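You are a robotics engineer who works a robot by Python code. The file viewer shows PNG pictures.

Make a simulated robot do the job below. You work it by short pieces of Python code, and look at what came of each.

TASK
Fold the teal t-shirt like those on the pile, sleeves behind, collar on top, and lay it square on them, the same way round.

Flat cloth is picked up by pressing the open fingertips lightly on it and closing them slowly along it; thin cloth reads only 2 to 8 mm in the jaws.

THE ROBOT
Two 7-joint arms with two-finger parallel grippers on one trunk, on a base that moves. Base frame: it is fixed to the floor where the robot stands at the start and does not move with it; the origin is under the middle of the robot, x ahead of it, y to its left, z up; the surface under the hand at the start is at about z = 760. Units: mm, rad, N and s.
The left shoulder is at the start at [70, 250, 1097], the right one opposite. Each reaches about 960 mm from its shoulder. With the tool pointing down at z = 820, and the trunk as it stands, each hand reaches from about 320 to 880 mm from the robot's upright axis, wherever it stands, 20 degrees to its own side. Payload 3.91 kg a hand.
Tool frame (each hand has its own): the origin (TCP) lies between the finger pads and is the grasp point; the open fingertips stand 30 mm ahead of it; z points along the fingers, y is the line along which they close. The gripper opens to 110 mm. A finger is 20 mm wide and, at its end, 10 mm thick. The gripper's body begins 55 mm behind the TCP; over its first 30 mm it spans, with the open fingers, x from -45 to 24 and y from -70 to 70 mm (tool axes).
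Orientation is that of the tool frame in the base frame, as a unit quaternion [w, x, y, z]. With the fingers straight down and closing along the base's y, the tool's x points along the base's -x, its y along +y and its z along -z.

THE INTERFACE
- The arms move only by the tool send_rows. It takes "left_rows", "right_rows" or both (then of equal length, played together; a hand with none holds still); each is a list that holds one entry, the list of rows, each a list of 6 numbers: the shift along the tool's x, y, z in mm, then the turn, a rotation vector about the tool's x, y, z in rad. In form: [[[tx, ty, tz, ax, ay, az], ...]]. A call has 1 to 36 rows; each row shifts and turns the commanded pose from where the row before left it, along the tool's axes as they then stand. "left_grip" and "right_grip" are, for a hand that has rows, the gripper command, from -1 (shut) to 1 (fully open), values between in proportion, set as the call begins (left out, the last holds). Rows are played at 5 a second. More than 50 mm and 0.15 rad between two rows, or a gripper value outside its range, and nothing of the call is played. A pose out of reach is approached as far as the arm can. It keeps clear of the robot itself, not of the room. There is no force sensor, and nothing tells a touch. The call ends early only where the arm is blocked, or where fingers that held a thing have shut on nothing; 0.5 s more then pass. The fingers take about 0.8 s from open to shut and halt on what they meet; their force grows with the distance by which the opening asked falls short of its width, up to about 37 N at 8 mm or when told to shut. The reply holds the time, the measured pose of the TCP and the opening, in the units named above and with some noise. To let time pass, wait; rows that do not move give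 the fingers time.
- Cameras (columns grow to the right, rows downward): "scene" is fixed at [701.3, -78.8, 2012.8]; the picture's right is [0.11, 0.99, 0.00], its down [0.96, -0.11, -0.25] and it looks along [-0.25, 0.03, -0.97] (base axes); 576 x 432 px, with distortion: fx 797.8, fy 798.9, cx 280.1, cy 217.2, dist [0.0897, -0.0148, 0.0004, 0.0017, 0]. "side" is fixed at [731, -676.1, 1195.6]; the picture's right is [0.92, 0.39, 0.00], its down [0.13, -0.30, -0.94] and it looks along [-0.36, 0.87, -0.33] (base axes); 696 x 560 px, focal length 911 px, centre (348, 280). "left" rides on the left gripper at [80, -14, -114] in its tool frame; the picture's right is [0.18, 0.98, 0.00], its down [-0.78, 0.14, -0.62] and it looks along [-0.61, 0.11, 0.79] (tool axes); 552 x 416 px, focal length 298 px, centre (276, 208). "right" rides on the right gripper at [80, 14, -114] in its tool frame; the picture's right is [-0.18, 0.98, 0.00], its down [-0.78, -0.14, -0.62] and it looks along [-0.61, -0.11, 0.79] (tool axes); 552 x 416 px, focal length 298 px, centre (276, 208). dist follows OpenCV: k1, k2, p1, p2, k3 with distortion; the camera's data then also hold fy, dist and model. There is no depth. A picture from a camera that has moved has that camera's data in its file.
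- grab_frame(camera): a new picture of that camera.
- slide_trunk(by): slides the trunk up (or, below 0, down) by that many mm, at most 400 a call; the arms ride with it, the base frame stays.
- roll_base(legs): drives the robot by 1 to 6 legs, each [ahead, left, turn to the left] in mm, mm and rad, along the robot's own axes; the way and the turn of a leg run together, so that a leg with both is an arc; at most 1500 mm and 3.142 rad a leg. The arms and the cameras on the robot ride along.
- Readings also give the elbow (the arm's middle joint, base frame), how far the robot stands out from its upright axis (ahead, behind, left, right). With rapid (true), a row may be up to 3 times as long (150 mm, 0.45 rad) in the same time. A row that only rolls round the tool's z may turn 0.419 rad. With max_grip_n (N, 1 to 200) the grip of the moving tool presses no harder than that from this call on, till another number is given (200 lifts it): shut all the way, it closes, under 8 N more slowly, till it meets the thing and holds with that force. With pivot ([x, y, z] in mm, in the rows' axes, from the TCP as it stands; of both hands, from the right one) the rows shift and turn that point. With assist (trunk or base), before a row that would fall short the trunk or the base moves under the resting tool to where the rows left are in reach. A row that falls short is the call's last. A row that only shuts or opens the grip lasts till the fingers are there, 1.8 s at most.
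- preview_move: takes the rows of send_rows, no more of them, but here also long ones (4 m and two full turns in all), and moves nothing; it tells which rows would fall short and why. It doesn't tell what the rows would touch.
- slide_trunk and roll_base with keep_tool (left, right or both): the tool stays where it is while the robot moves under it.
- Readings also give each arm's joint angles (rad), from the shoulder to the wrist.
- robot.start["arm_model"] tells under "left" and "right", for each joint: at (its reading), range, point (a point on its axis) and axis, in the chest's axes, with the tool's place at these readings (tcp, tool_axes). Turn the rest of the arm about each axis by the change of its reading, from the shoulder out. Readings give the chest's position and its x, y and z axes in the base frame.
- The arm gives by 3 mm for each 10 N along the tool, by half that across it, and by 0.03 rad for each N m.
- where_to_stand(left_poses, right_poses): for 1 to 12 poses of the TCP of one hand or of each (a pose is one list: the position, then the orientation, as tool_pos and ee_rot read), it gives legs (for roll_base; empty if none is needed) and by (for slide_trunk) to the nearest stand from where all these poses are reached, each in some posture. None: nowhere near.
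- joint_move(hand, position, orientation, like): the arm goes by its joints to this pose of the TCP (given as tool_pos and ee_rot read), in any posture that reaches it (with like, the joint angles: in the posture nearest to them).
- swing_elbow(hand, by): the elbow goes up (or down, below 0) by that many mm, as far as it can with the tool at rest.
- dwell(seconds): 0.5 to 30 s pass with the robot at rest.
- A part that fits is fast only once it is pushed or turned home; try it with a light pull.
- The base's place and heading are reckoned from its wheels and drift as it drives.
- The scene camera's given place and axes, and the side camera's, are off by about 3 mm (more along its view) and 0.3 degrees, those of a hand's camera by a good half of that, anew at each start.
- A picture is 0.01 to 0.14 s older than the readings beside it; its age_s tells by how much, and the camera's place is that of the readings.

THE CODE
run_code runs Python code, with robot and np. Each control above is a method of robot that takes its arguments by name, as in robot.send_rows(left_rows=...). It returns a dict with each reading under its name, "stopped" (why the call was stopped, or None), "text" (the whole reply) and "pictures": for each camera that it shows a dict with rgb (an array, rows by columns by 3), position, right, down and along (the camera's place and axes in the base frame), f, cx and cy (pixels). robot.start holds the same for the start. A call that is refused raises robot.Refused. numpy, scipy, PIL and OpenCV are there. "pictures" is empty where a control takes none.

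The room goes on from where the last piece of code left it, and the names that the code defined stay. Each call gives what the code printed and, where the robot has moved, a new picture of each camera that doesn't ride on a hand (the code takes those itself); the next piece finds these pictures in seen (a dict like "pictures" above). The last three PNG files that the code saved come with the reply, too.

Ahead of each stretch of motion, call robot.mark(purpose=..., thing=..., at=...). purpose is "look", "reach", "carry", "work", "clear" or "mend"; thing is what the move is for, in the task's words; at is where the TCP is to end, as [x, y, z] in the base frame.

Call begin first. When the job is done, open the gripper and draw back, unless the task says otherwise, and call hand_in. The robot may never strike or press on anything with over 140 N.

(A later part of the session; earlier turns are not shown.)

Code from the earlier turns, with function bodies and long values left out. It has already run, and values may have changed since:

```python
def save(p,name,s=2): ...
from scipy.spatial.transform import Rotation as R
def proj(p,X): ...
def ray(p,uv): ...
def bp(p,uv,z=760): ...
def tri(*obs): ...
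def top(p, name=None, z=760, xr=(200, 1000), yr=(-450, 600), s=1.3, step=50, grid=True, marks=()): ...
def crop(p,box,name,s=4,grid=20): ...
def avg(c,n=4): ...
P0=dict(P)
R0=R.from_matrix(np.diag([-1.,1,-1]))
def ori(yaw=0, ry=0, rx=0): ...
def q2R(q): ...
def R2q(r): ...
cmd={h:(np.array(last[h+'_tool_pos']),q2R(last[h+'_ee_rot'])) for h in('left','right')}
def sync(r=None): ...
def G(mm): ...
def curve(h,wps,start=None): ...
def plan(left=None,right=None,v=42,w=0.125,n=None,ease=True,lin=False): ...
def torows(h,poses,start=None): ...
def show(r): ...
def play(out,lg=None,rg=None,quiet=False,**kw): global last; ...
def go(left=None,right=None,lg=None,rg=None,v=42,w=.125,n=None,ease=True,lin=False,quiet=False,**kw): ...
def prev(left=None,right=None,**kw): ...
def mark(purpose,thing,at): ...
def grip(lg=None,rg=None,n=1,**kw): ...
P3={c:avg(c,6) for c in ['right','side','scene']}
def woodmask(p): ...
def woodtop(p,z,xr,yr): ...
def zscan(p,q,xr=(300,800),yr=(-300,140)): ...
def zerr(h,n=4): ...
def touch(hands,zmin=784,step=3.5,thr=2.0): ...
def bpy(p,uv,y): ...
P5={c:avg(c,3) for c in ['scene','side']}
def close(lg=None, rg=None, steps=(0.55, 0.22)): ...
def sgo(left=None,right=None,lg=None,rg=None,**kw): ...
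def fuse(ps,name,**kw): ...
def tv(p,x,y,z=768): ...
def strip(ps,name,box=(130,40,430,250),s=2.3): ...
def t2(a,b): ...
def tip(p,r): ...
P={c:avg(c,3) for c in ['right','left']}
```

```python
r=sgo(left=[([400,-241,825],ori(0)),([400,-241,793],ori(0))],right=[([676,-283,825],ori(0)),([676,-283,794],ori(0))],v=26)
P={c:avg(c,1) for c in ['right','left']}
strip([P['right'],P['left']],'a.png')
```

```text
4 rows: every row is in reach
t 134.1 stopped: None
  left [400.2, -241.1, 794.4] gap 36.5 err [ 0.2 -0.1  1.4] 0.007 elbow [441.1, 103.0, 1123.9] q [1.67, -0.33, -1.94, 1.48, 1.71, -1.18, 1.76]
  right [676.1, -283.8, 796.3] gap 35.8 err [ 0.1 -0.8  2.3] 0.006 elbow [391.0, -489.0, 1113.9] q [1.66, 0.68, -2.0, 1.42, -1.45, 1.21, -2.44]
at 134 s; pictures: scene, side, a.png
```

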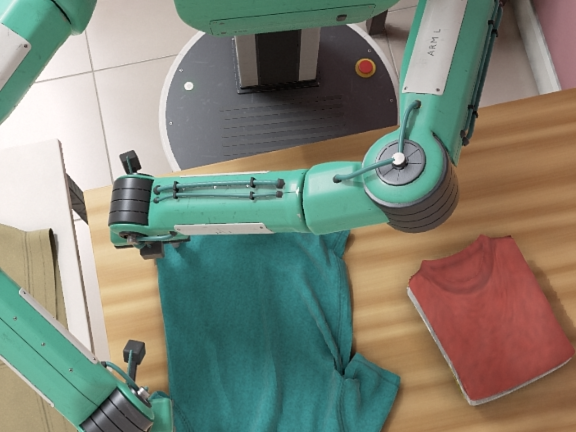

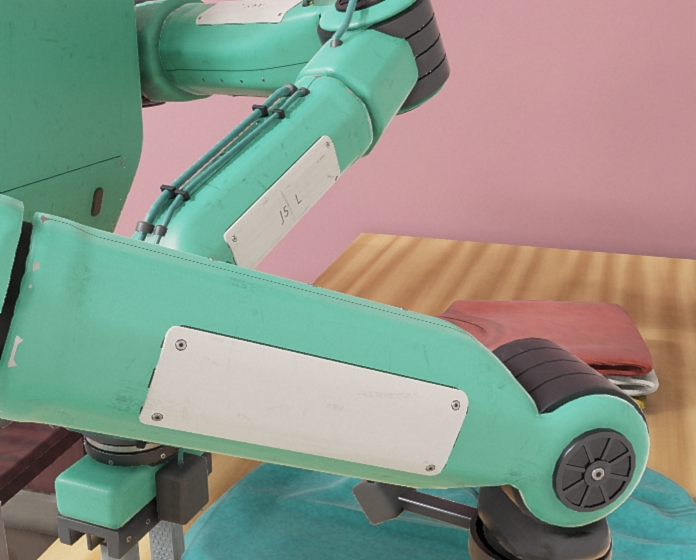

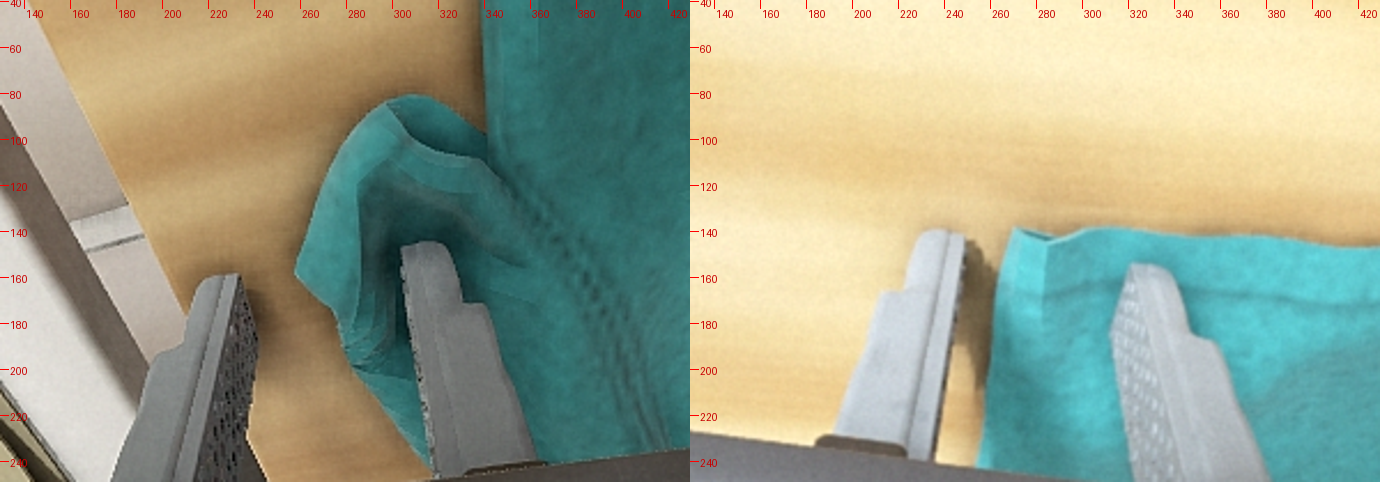

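```python
r=touch(['left'],zmin=785,step=3,thr=2.4)
def pinch(d,g0):
    # d: {hand: shift of the TCP while closing}, so that the finger on the cloth hardly moves
    base={h:cmd[h] for h in d}
    for f,g,n in((0.45,g0*0.55,2),(1.0,0,4)):
        out={h:[(base[h][0]+np.array(d[h],float)*f,base[h][1])]*n for h in d}
        r=play(out,g if 'left' in d else None,g if 'right' in d else None,quiet=g>0)
    return r
r=pinch({'left':[0,10,0],'right':[0,10,0]},36)
P={c:avg(c,1) for c in ['right','left']}
strip([P['right'],P['left']],'a.png')
```

```text
{'left': (np.float64(790.0), np.float64(4.3))}
t 136.0 stopped: None
  left [400.2, -231.4, 794.1] gap 2.6 err [ 0.2 -0.4  4.1] 0.003 elbow [444.0, 111.1, 1124.9] q [1.67, -0.31, -1.94, 1.5, 1.7, -1.18, 1.77]
  right [676.0, -274.2, 795.0] gap 3.2 err [ 0.  -1.2  1. ] 0.008 elbow [394.0, -484.2, 1114.1] q [1.66, 0.67, -2.0, 1.42, -1.45, 1.21, -2.42]
at 136 s; pictures: scene, side, a.png
```

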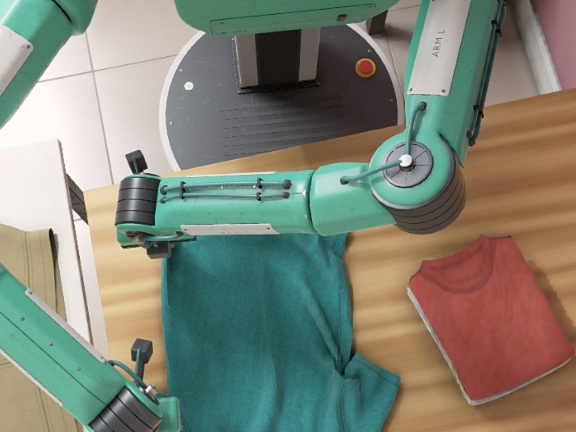

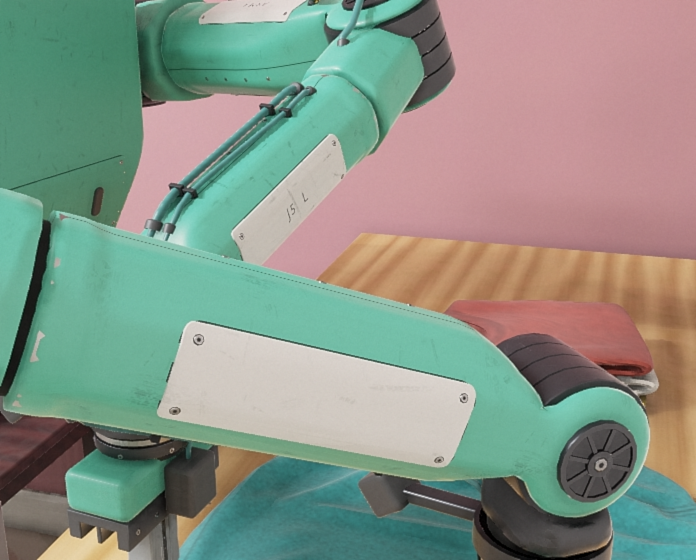

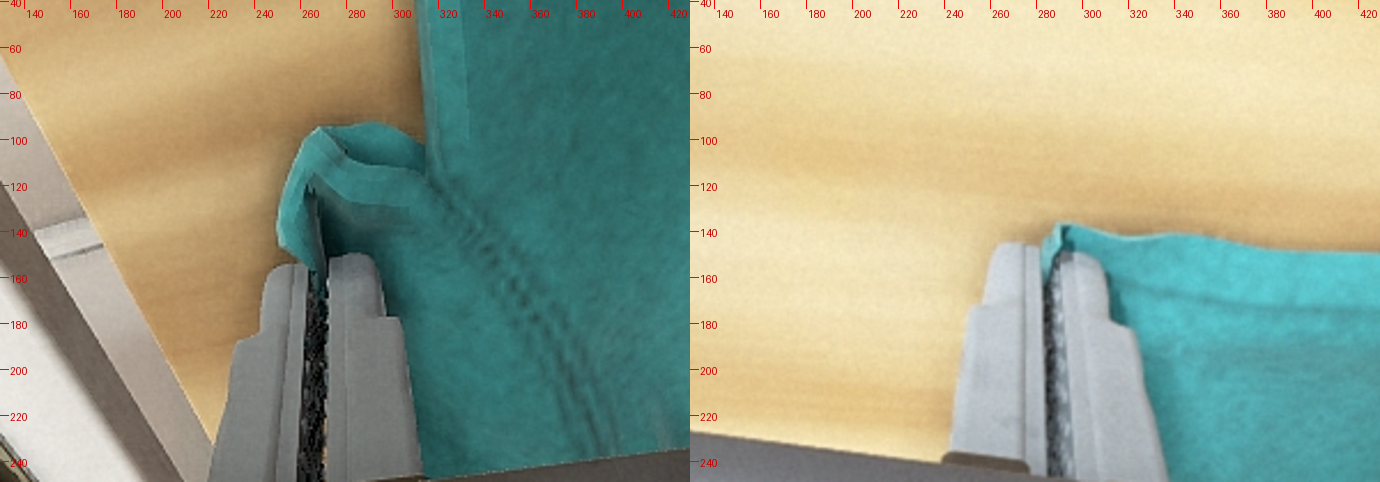

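```python
def arc(x0,y0,x1,y1,hgt,z1,lean,yaw=0,k=5,z0=764):
    w=[]
    for i in range(1,k+1):
        s=i/k; a=np.pi*s
        w.append(tip([x0+(x1-x0)*s,y0+(y1-y0)*(1-np.cos(a))/2,z0+(z1-z0)*s+hgt*np.sin(a)],ori(yaw,0,lean*s)))
    return w
wl=arc(400,-231,400,-148,30,783,-35); wr=arc(676,-273,676,-106,62,786,-35)
mark('work','teal t-shirt (fold the right side behind)',wr[-1][0])
r=sgo(left=wl,right=wr,v=24)
P={c:avg(c,2) for c in ['right','left','scene']}
save(P['right'],'a.png',1.8);save(P['left'],'b.png',1.8);top(P['scene'],'c.png',z=770,xr=(330,760),yr=(-330,220),s=2.2,step=20)
```

```text
12 rows: every row is in reach
t 139.6 stopped: None
  left [400.5, -131.2, 808.1] gap 2.6 err [ 0.5 -0.4  0.5] 0.006 elbow [463.9, 323.1, 1085.1] q [1.56, 0.23, -1.93, 2.02, 1.16, -0.66, 1.96]
  right [676.5, -88.8, 810.1] gap 3.2 err [ 0.5 -0.  -0.5] 0.005 elbow [470.1, -248.0, 1124.9] q [1.67, 0.04, -2.14, 1.13, -1.55, 1.64, -2.09]
at 140 s; pictures: scene, side, a.png, b.png, c.png
```

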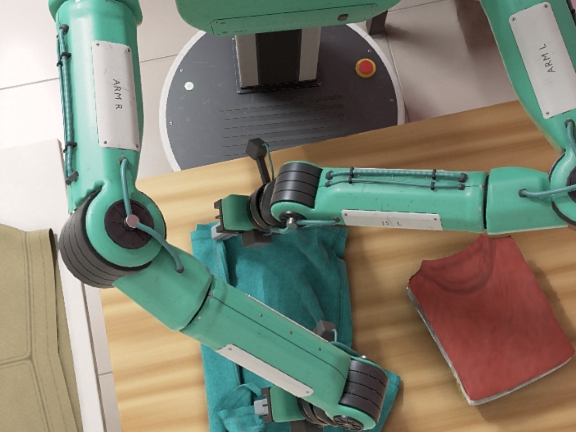

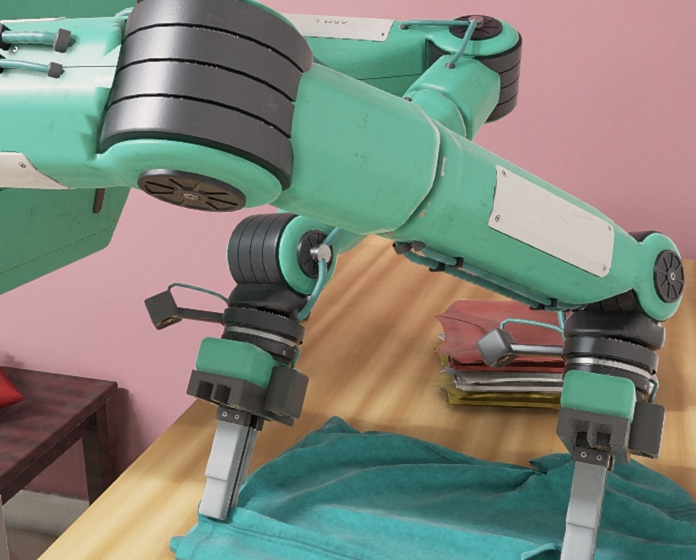

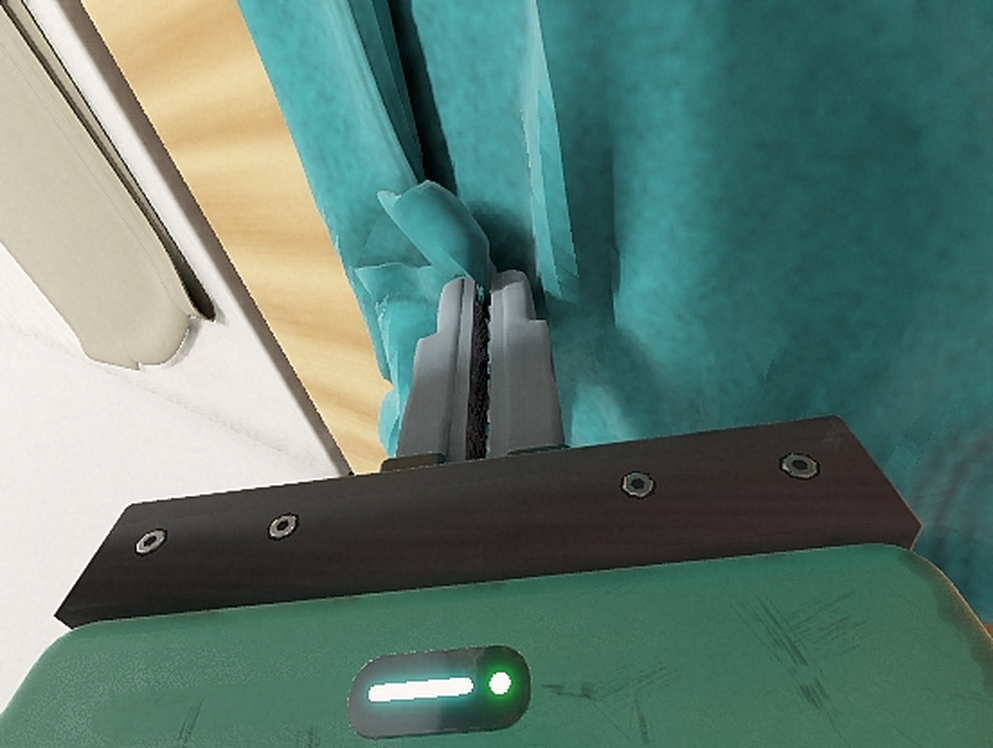

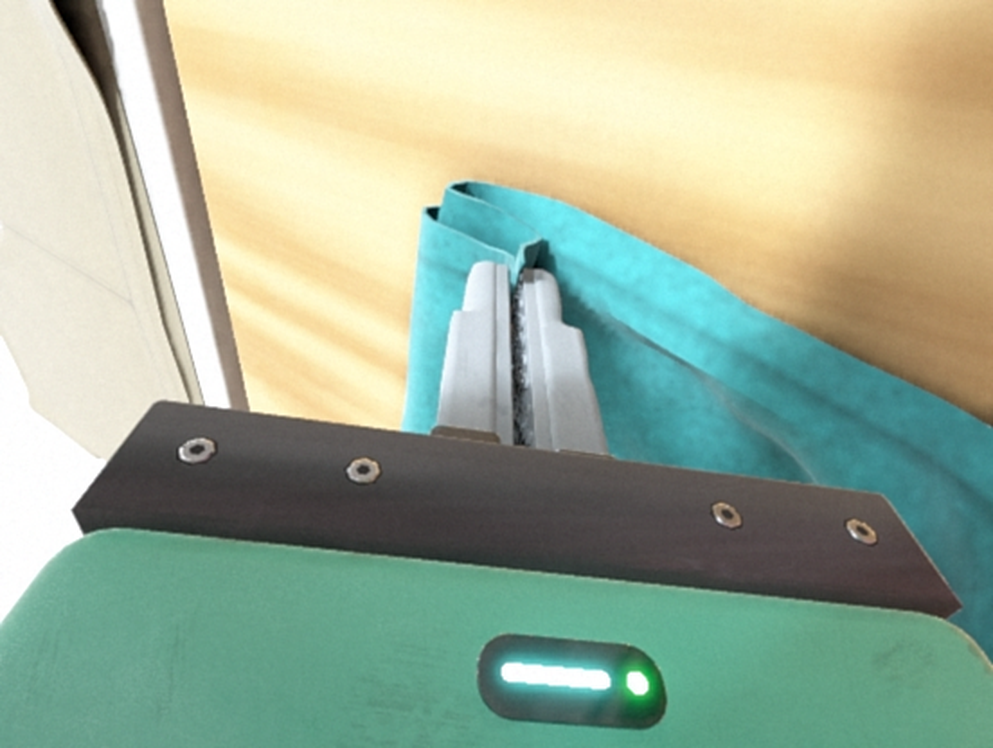

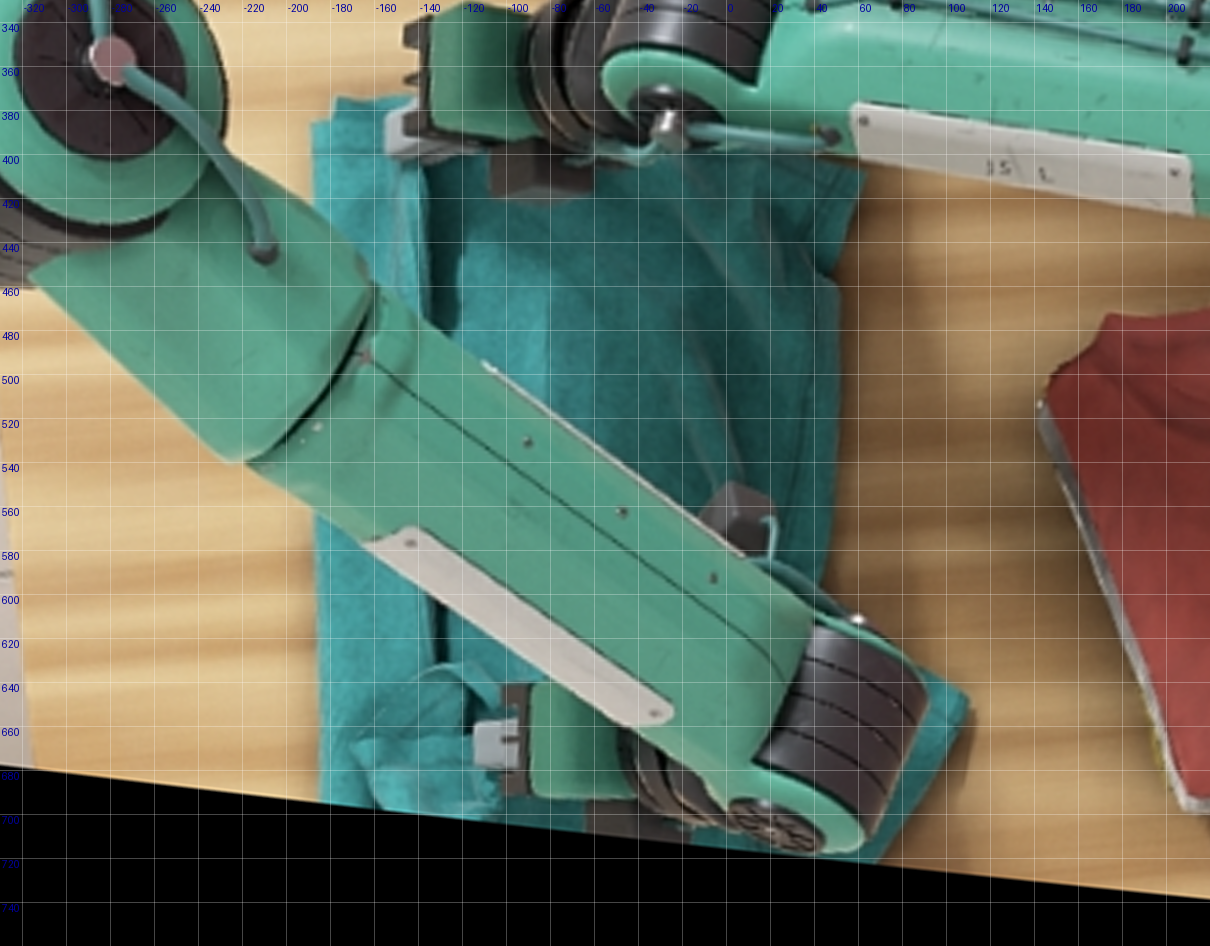

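```python
o=ori(0,0,-38)
r=sgo(left=[tip([400,-135,782],o)],right=[tip([676,-92,785],o)],n=3)
mark('clear','teal t-shirt',[676,-40,860])
go(left=[tip([400,-134,785],o)],right=[tip([676,-91,788],o)],lg=22,rg=22,n=3,quiet=True)
mark('reach','left sleeve and hem corner of the teal t-shirt',[655,100,862])
r=sgo(left=[tip([400,-103,812],o),([408,-30,875],ori(0,0,-20)),([420,45,864],ori(0))],right=[tip([676,-60,815],o),([668,15,878],ori(0,0,-20)),([655,95,864],ori(0))],lg=36,rg=36,v=34)
P={c:avg(c,3) for c in ['right','left','scene']};P12=dict(P)
top(P['right'],'a.png',z=770,xr=(570,800),yr=(-80,170),s=4,step=10);top(P['left'],'b.png',z=770,xr=(345,540),yr=(-100,130),s=4,step=10);top(P['scene'],'c.png',z=770,xr=(330,760),yr=(-330,220),s=2.2,step=20)
```

```text
3 rows: every row is in reach
t 140.6 stopped: None
  left [400.8, -116.7, 806.7] gap 2.6 err [ 0.8 -0.2  1.1] 0.007 elbow [459.1, 346.1, 1078.9] q [1.54, 0.29, -1.94, 2.05, 1.1, -0.61, 1.97]
  right [677.0, -73.9, 807.6] gap 3.2 err [ 1.  -0.4 -1. ] 0.008 elbow [469.0, -224.1, 1117.2] q [1.65, -0.02, -2.15, 1.06, -1.55, 1.68, -2.09]
8 rows: every row is in reach
t 144.3 stopped: None
  left [419.5, 45.1, 864.2] gap 35.5 err [-0.5  0.1  0.2] 0.009 elbow [428.1, 376.0, 1224.3] q [1.94, 0.36, -2.06, 2.15, 1.67, -1.09, 1.68]
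  right [656.2, 95.1, 861.7] gap 35.8 err [ 1.2  0.1 -2.3] 0.013 elbow [468.0, -218.9, 1124.8] q [1.65, -0.03, -1.84, 1.1, -1.38, 1.37, -2.03]
at 144 s; pictures: scene, side, a.png, b.png, c.png
```

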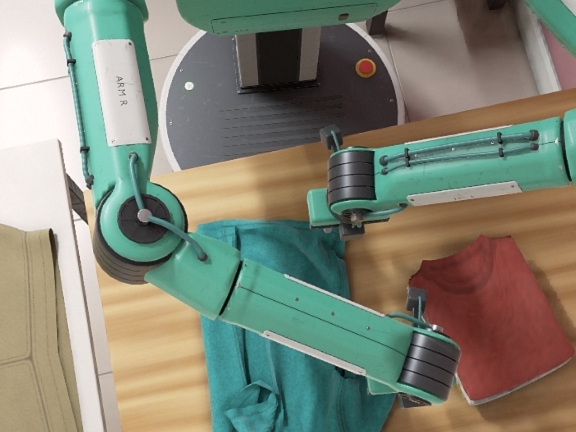

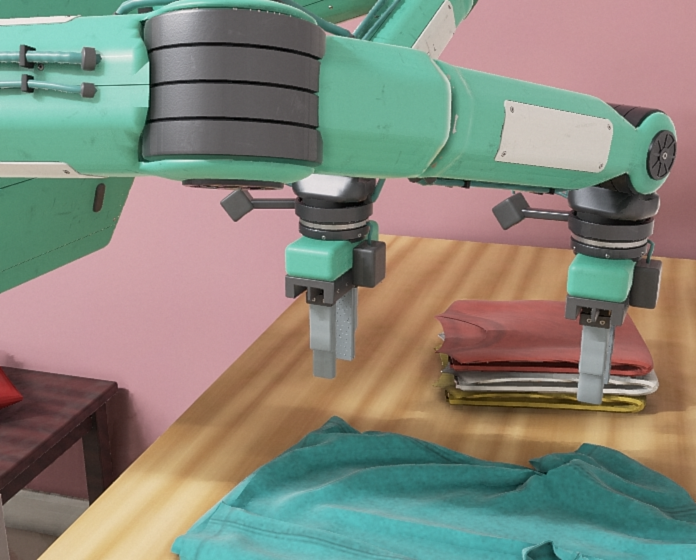

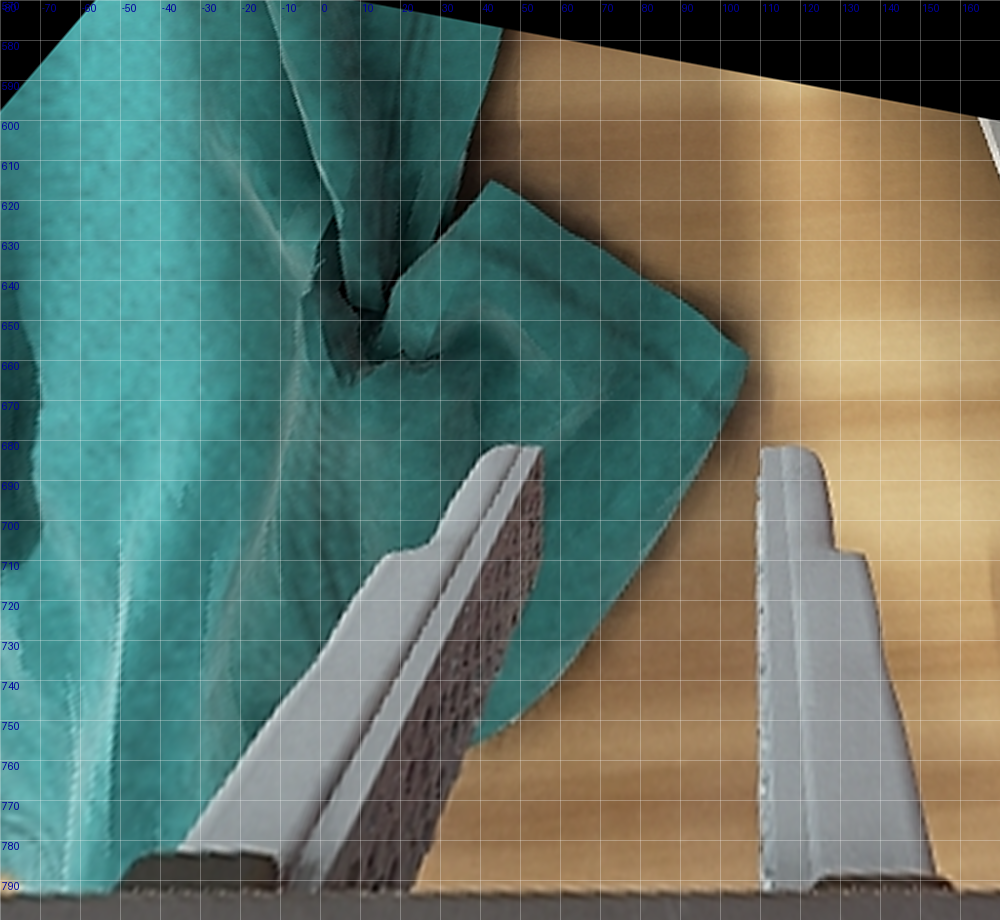

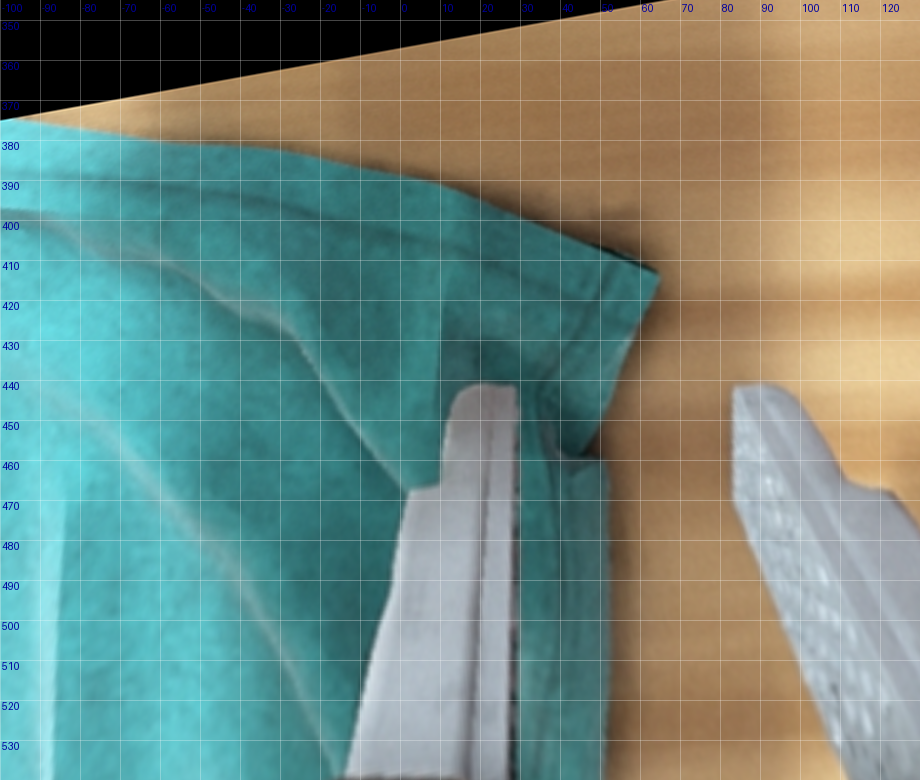

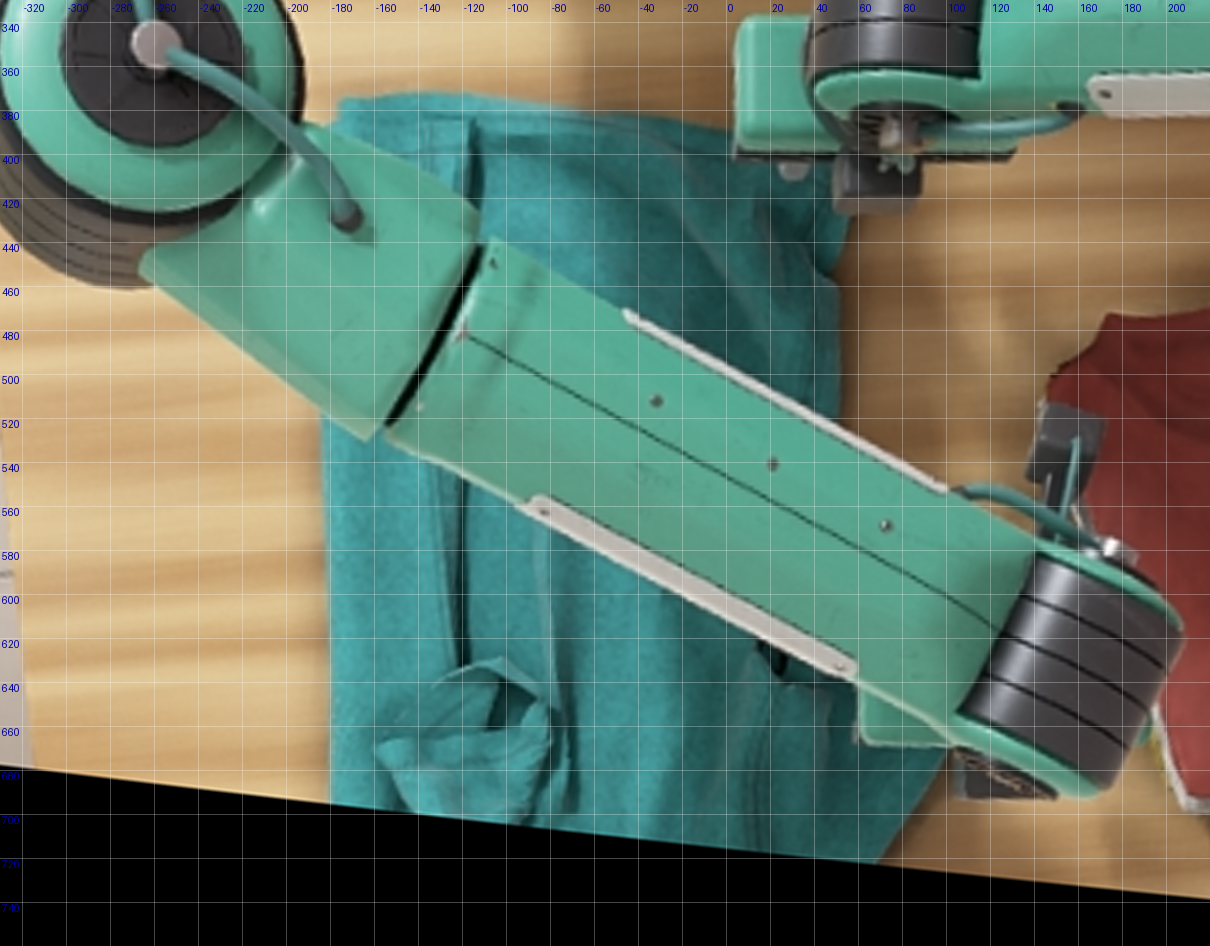

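```python
mark('reach','left sleeve and hem corner of the teal t-shirt',[668,95,793])
r=sgo(left=[([424,52,828],ori(-15)),([424,52,791],ori(-15))],right=[([668,94,828],ori(-20)),([668,94,793],ori(-20))],v=26)
need=[h for h,b in(('left',2.4),('right',0.3)) if r[h+'_tool_pos'][2]-cmd[h][0][2]<b]
print(need)
P={c:avg(c,1) for c in ['right','left']}
strip([P['right'],P['left']],'a.png')
```

```text
6 rows: every row is in reach
t 146.0 stopped: None
  left [424.1, 51.8, 793.9] gap 35.5 err [ 0.1 -0.2  2.9] 0.009 elbow [444.0, 367.9, 1178.0] q [1.81, 0.34, -2.15, 2.1, 1.51, -1.02, 1.45]
  right [670.3, 93.3, 794.1] gap 36.2 err [ 2.3 -0.7  1.1] 0.009 elbow [468.0, -203.1, 1084.1] q [1.55, -0.07, -1.89, 0.99, -1.42, 1.3, -1.75]
[]
at 146 s; pictures: scene, side, a.png
```

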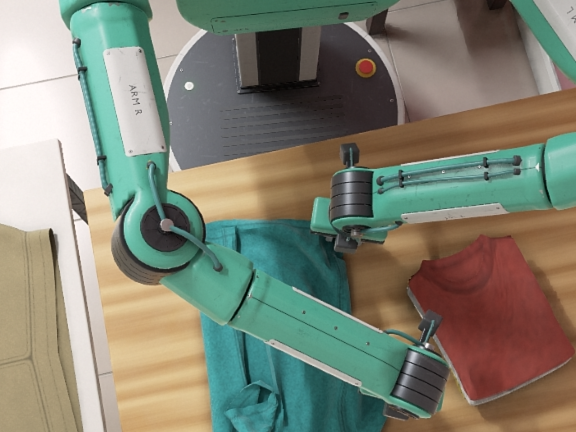

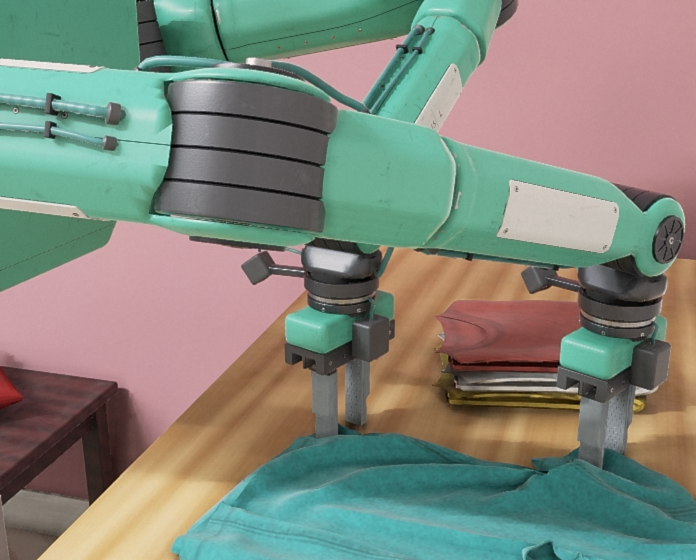

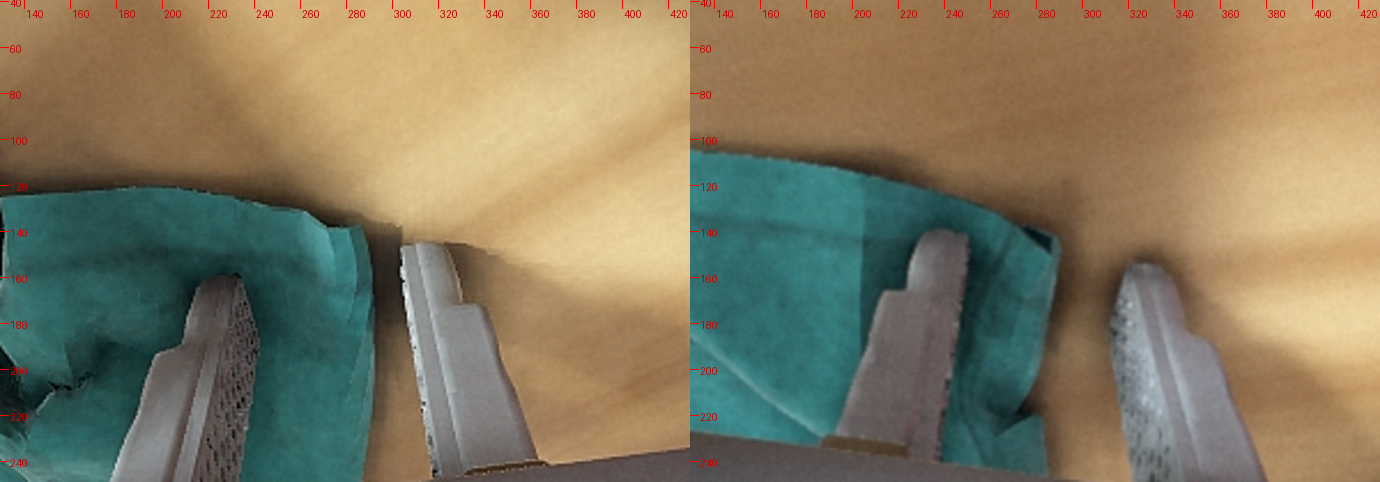

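```python
r=pinch({'left':[-1,-5,0],'right':[0,0,0]},36)
assert min(r['left_finger_gap'],r['right_finger_gap'])>1
o=lambda yaw,l: ori(yaw,0,l)
wl=[tip([422,46,780],o(-12,4)),tip([421,28,802],o(-6,12)),tip([421,-10,812],o(0,20)),tip([422,-45,800],o(6,29)),tip([423,-62,784],o(10,36))]
wr=[tip([674,98,786],o(-18,4)),tip([680,68,830],o(-10,12)),tip([681,-5,856],o(0,20)),tip([680,-82,832],o(10,29)),tip([678,-116,794],o(16,36))]
mark('work','teal t-shirt (fold the left side behind)',wr[-1][0])
r=sgo(left=wl,right=wr,v=26)
P={c:avg(c,2) for c in ['right','left','scene']}
save(P['right'],'a.png',1.8);save(P['left'],'b.png',1.8);top(P['scene'],'c.png',z=772,xr=(330,760),yr=(-330,220),s=2.2,step=20)
```

```text
t 147.5 stopped: None
  left [422.7, 46.7, 794.1] gap 2.9 err [-0.3 -0.3  3.1] 0.010 elbow [446.0, 363.9, 1177.0] q [1.81, 0.33, -2.15, 2.1, 1.51, -1.02, 1.46]
  right [670.0, 92.9, 794.6] gap 2.9 err [ 2.  -1.1  1.6] 0.005 elbow [468.0, -204.0, 1084.0] q [1.55, -0.07, -1.89, 0.99, -1.42, 1.29, -1.75]
13 rows: every row is in reach
t 151.3 stopped: None
  left [423.2, -79.8, 808.1] gap 2.6 err [ 0.2 -0.2 -0.2] 0.006 elbow [449.1, 131.1, 1149.0] q [1.74, -0.26, -2.07, 1.56, 1.84, -1.66, 1.88]
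  right [679.7, -133.0, 816.6] gap 2.9 err [ 1.7  0.6 -1.7] 0.009 elbow [393.0, -477.0, 1028.1] q [1.36, 0.65, -1.55, 1.39, -1.21, 1.04, -2.84]
at 151 s; pictures: scene, side, a.png, b.png, c.png
```

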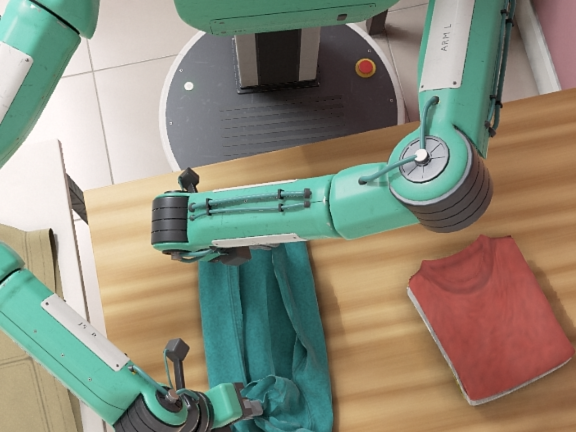

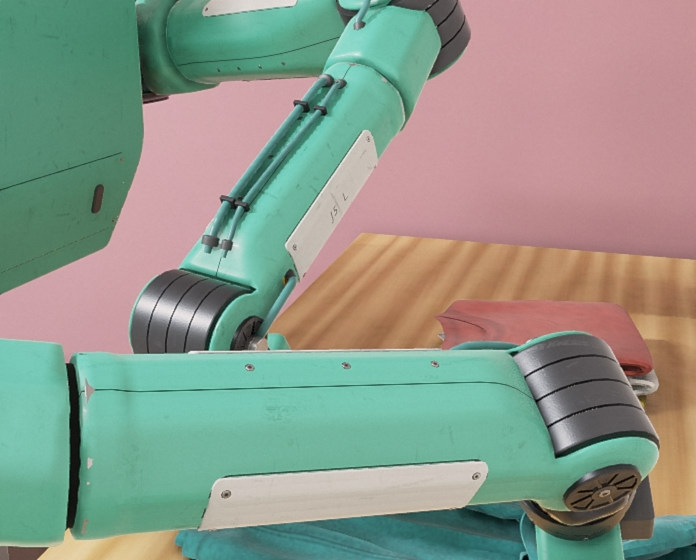

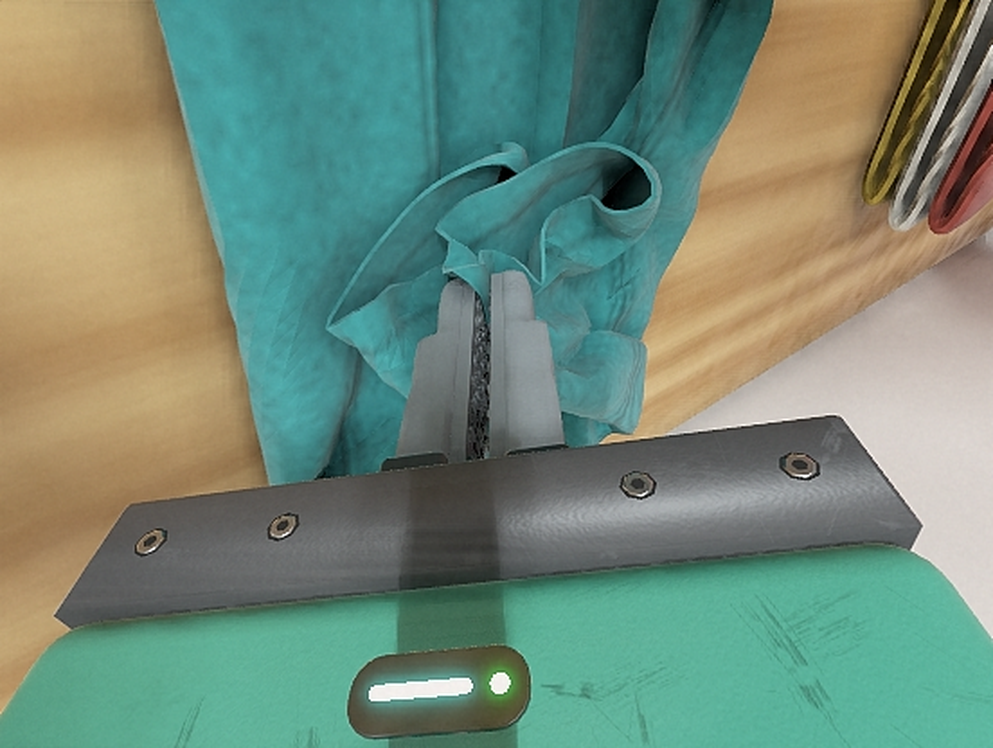

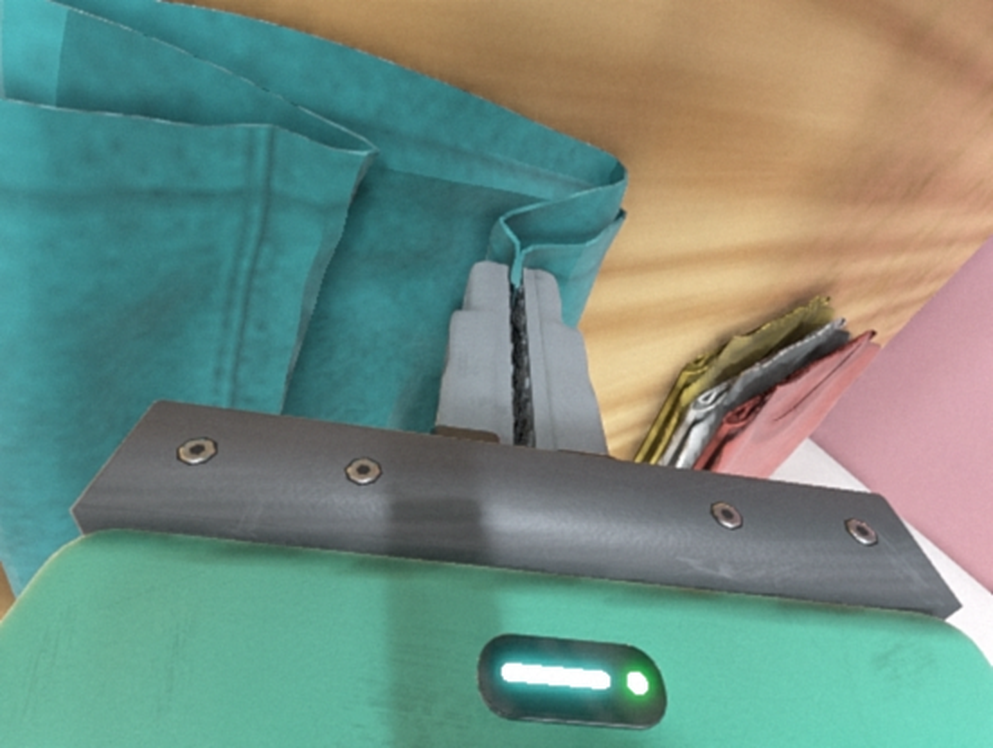

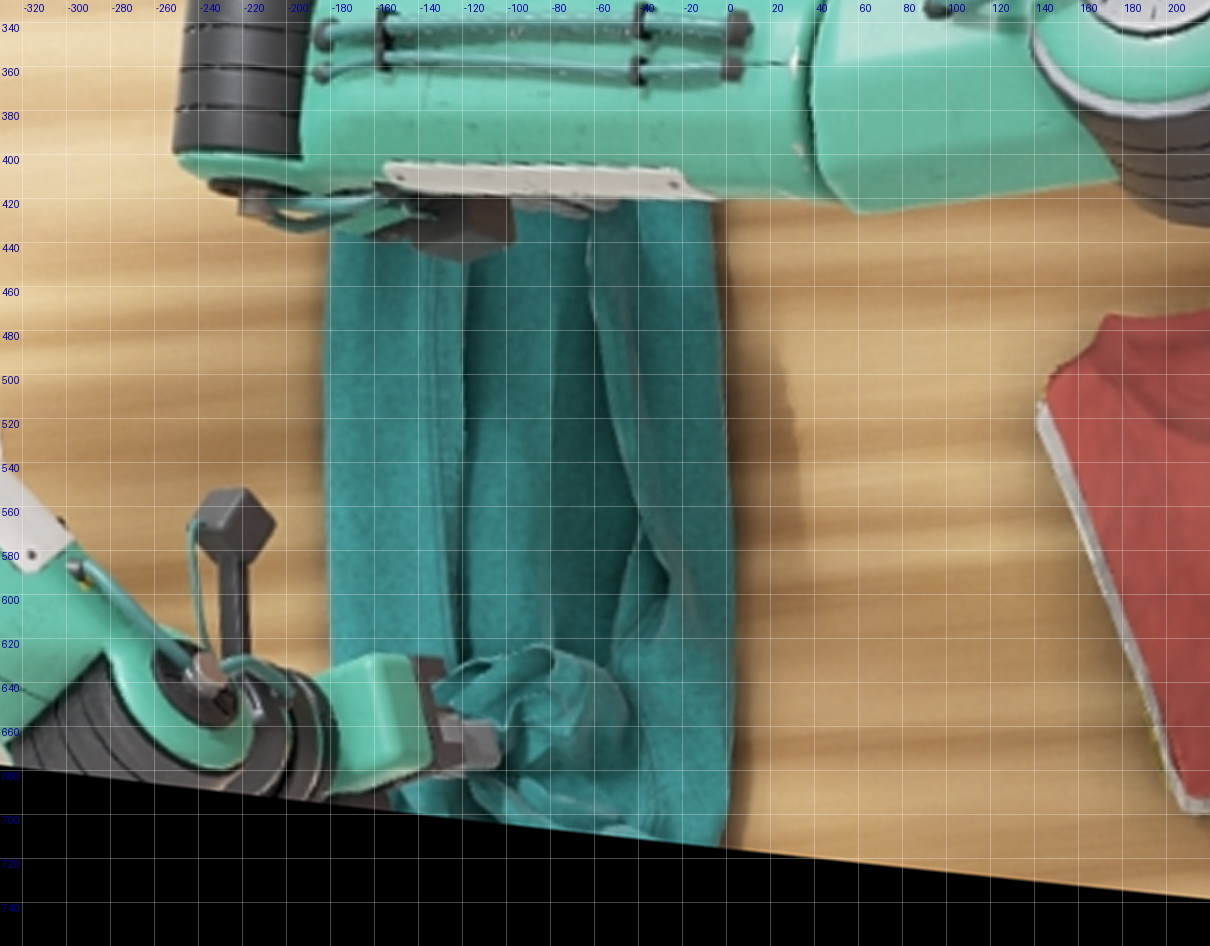

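```python
r=sgo(left=[tip([422,-66,783],o(10,38))],right=[tip([680,-141,792],o(14,40))],n=4)
P={c:avg(c,2) for c in ['right','scene']}
save(P['right'],'a.png',1.8);top(P['scene'],'c.png',z=772,xr=(330,760),yr=(-330,220),s=2.2,step=20)
```

```text
4 rows: every row is in reach
t 152.7 stopped: None
  left [421.8, -84.6, 807.1] gap 2.6 err [-0.2 -0.1  0.5] 0.010 elbow [446.1, 120.1, 1146.0] q [1.73, -0.29, -2.08, 1.53, 1.85, -1.68, 1.88]
  right [681.4, -160.5, 813.8] gap 2.9 err [ 1.4 -0.2 -1.2] 0.002 elbow [378.0, -493.9, 1016.1] q [1.31, 0.7, -1.5, 1.37, -1.13, 1.04, -2.92]
at 153 s; pictures: scene, side, a.png, c.png
```

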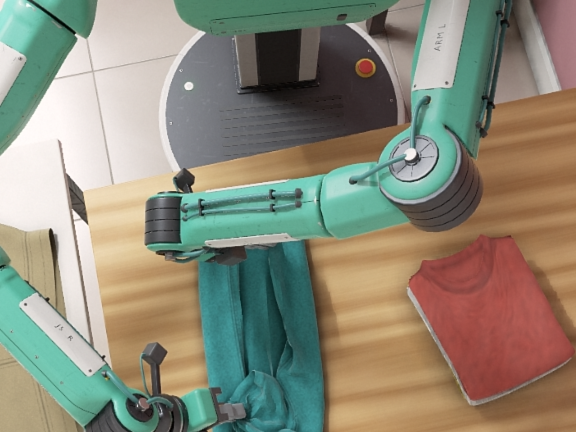

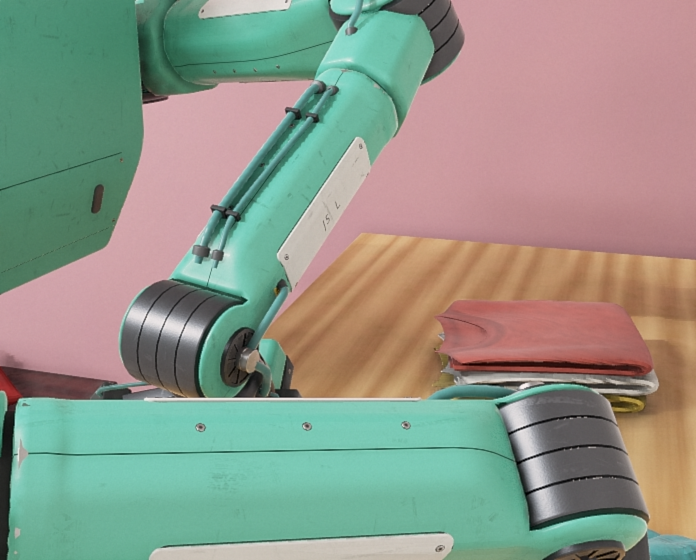

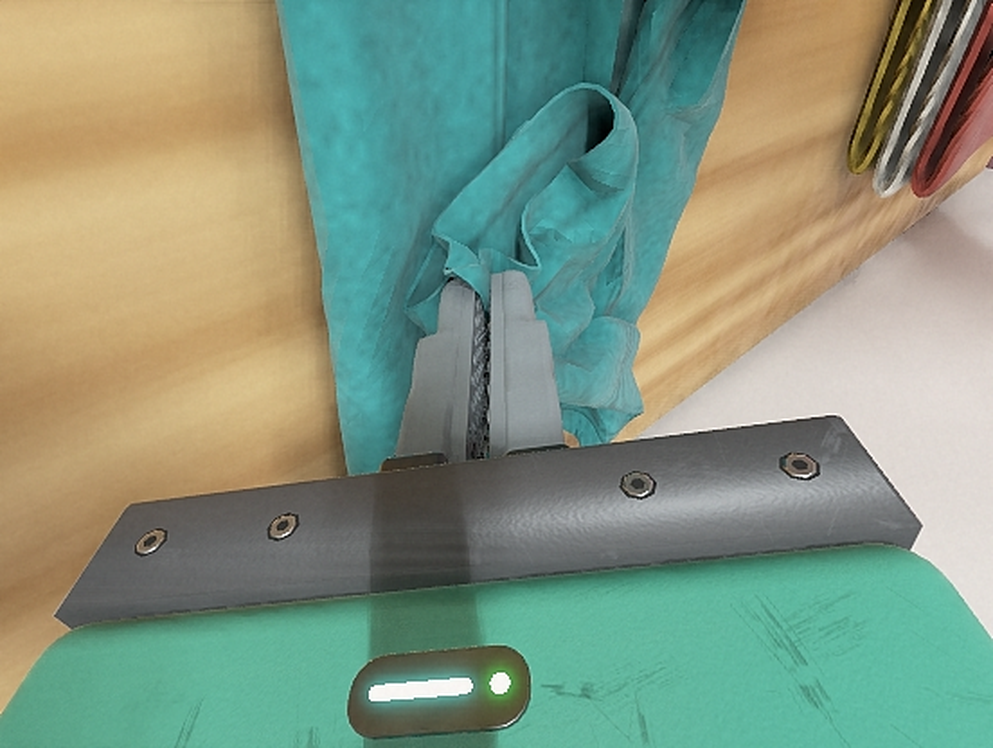

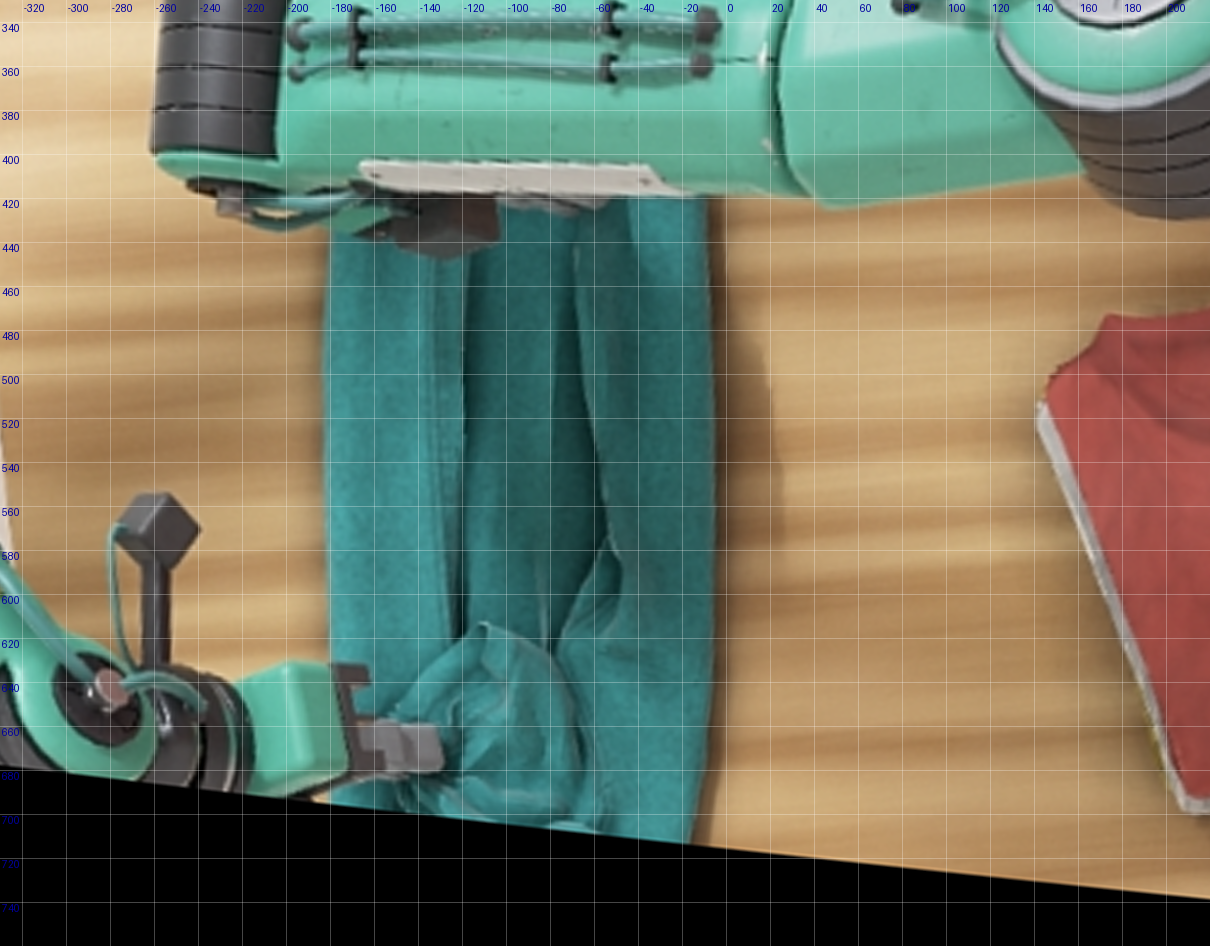

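```python
def o2(ry=0,rx=0,th=0,yaw=-90):
    return R.from_euler('z',th,degrees=True)*R.from_euler('y',ry,degrees=True)*R.from_euler('x',rx,degrees=True)*R.from_euler('z',yaw,degrees=True)*R0
print('wall',bp(P5['scene'],(528,40),0),bp(P5['scene'],(545,90),0),'table corner',bp(P5['side'],(361,234),762))
mark('clear','teal t-shirt',[690,-210,860])
go(left=[tip([422,-67,786],o(10,38))],right=[tip([680,-142,795],o(12,40))],lg=22,rg=22,n=3,quiet=True)
mark('reach','shoulder corners of the teal t-shirt',[775,-175,890])
wl=[tip([422,-96,814],o(8,36)),([450,-70,880],o(-15,15)),([620,-10,915],o(-55,0)),([765,-12,893],o2(0,-8))]
wr=[tip([680,-172,824],o(10,38)),([700,-215,885],o(-15,22)),([745,-205,910],o(-55,12)),([775,-180,893],o2(0,8))]
r=sgo(left=wl,right=wr,lg=40,rg=40,v=42,w=.145)
P={c:avg(c,3) for c in ['right','left','scene']};P13=dict(P)
top(P['right'],'a.png',z=775,xr=(660,860),yr=(-260,-60),s=4,step=10);top(P['left'],'b.png',z=775,xr=(600,860),yr=(-230,60),s=4,step=10);top(P['scene'],'c.png',z=772,xr=(330,760),yr=(-330,220),s=2.2,step=20)
```

```text
wall [-242.8  708.3    0. ] [-93.1 726.4   0. ] table corner [177.8 704.3 762. ]
16 rows: every row is in reach
t 157.8 stopped: None
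  left [764.7, -12.2, 894.6] gap 39.7 err [-0.3 -0.2  1.6] 0.008 elbow [469.9, 248.9, 1103.1] q [1.59, 0.05, -1.66, 0.78, 1.75, -1.42, -0.85]
  right [776.0, -179.8, 892.1] gap 40.0 err [ 1.   0.2 -0.9] 0.006 elbow [447.1, -382.0, 1131.0] q [1.67, 0.38, -1.84, 0.96, -1.25, 1.36, -1.03]
at 158 s; pictures: scene, side, a.png, b.png, c.png
```

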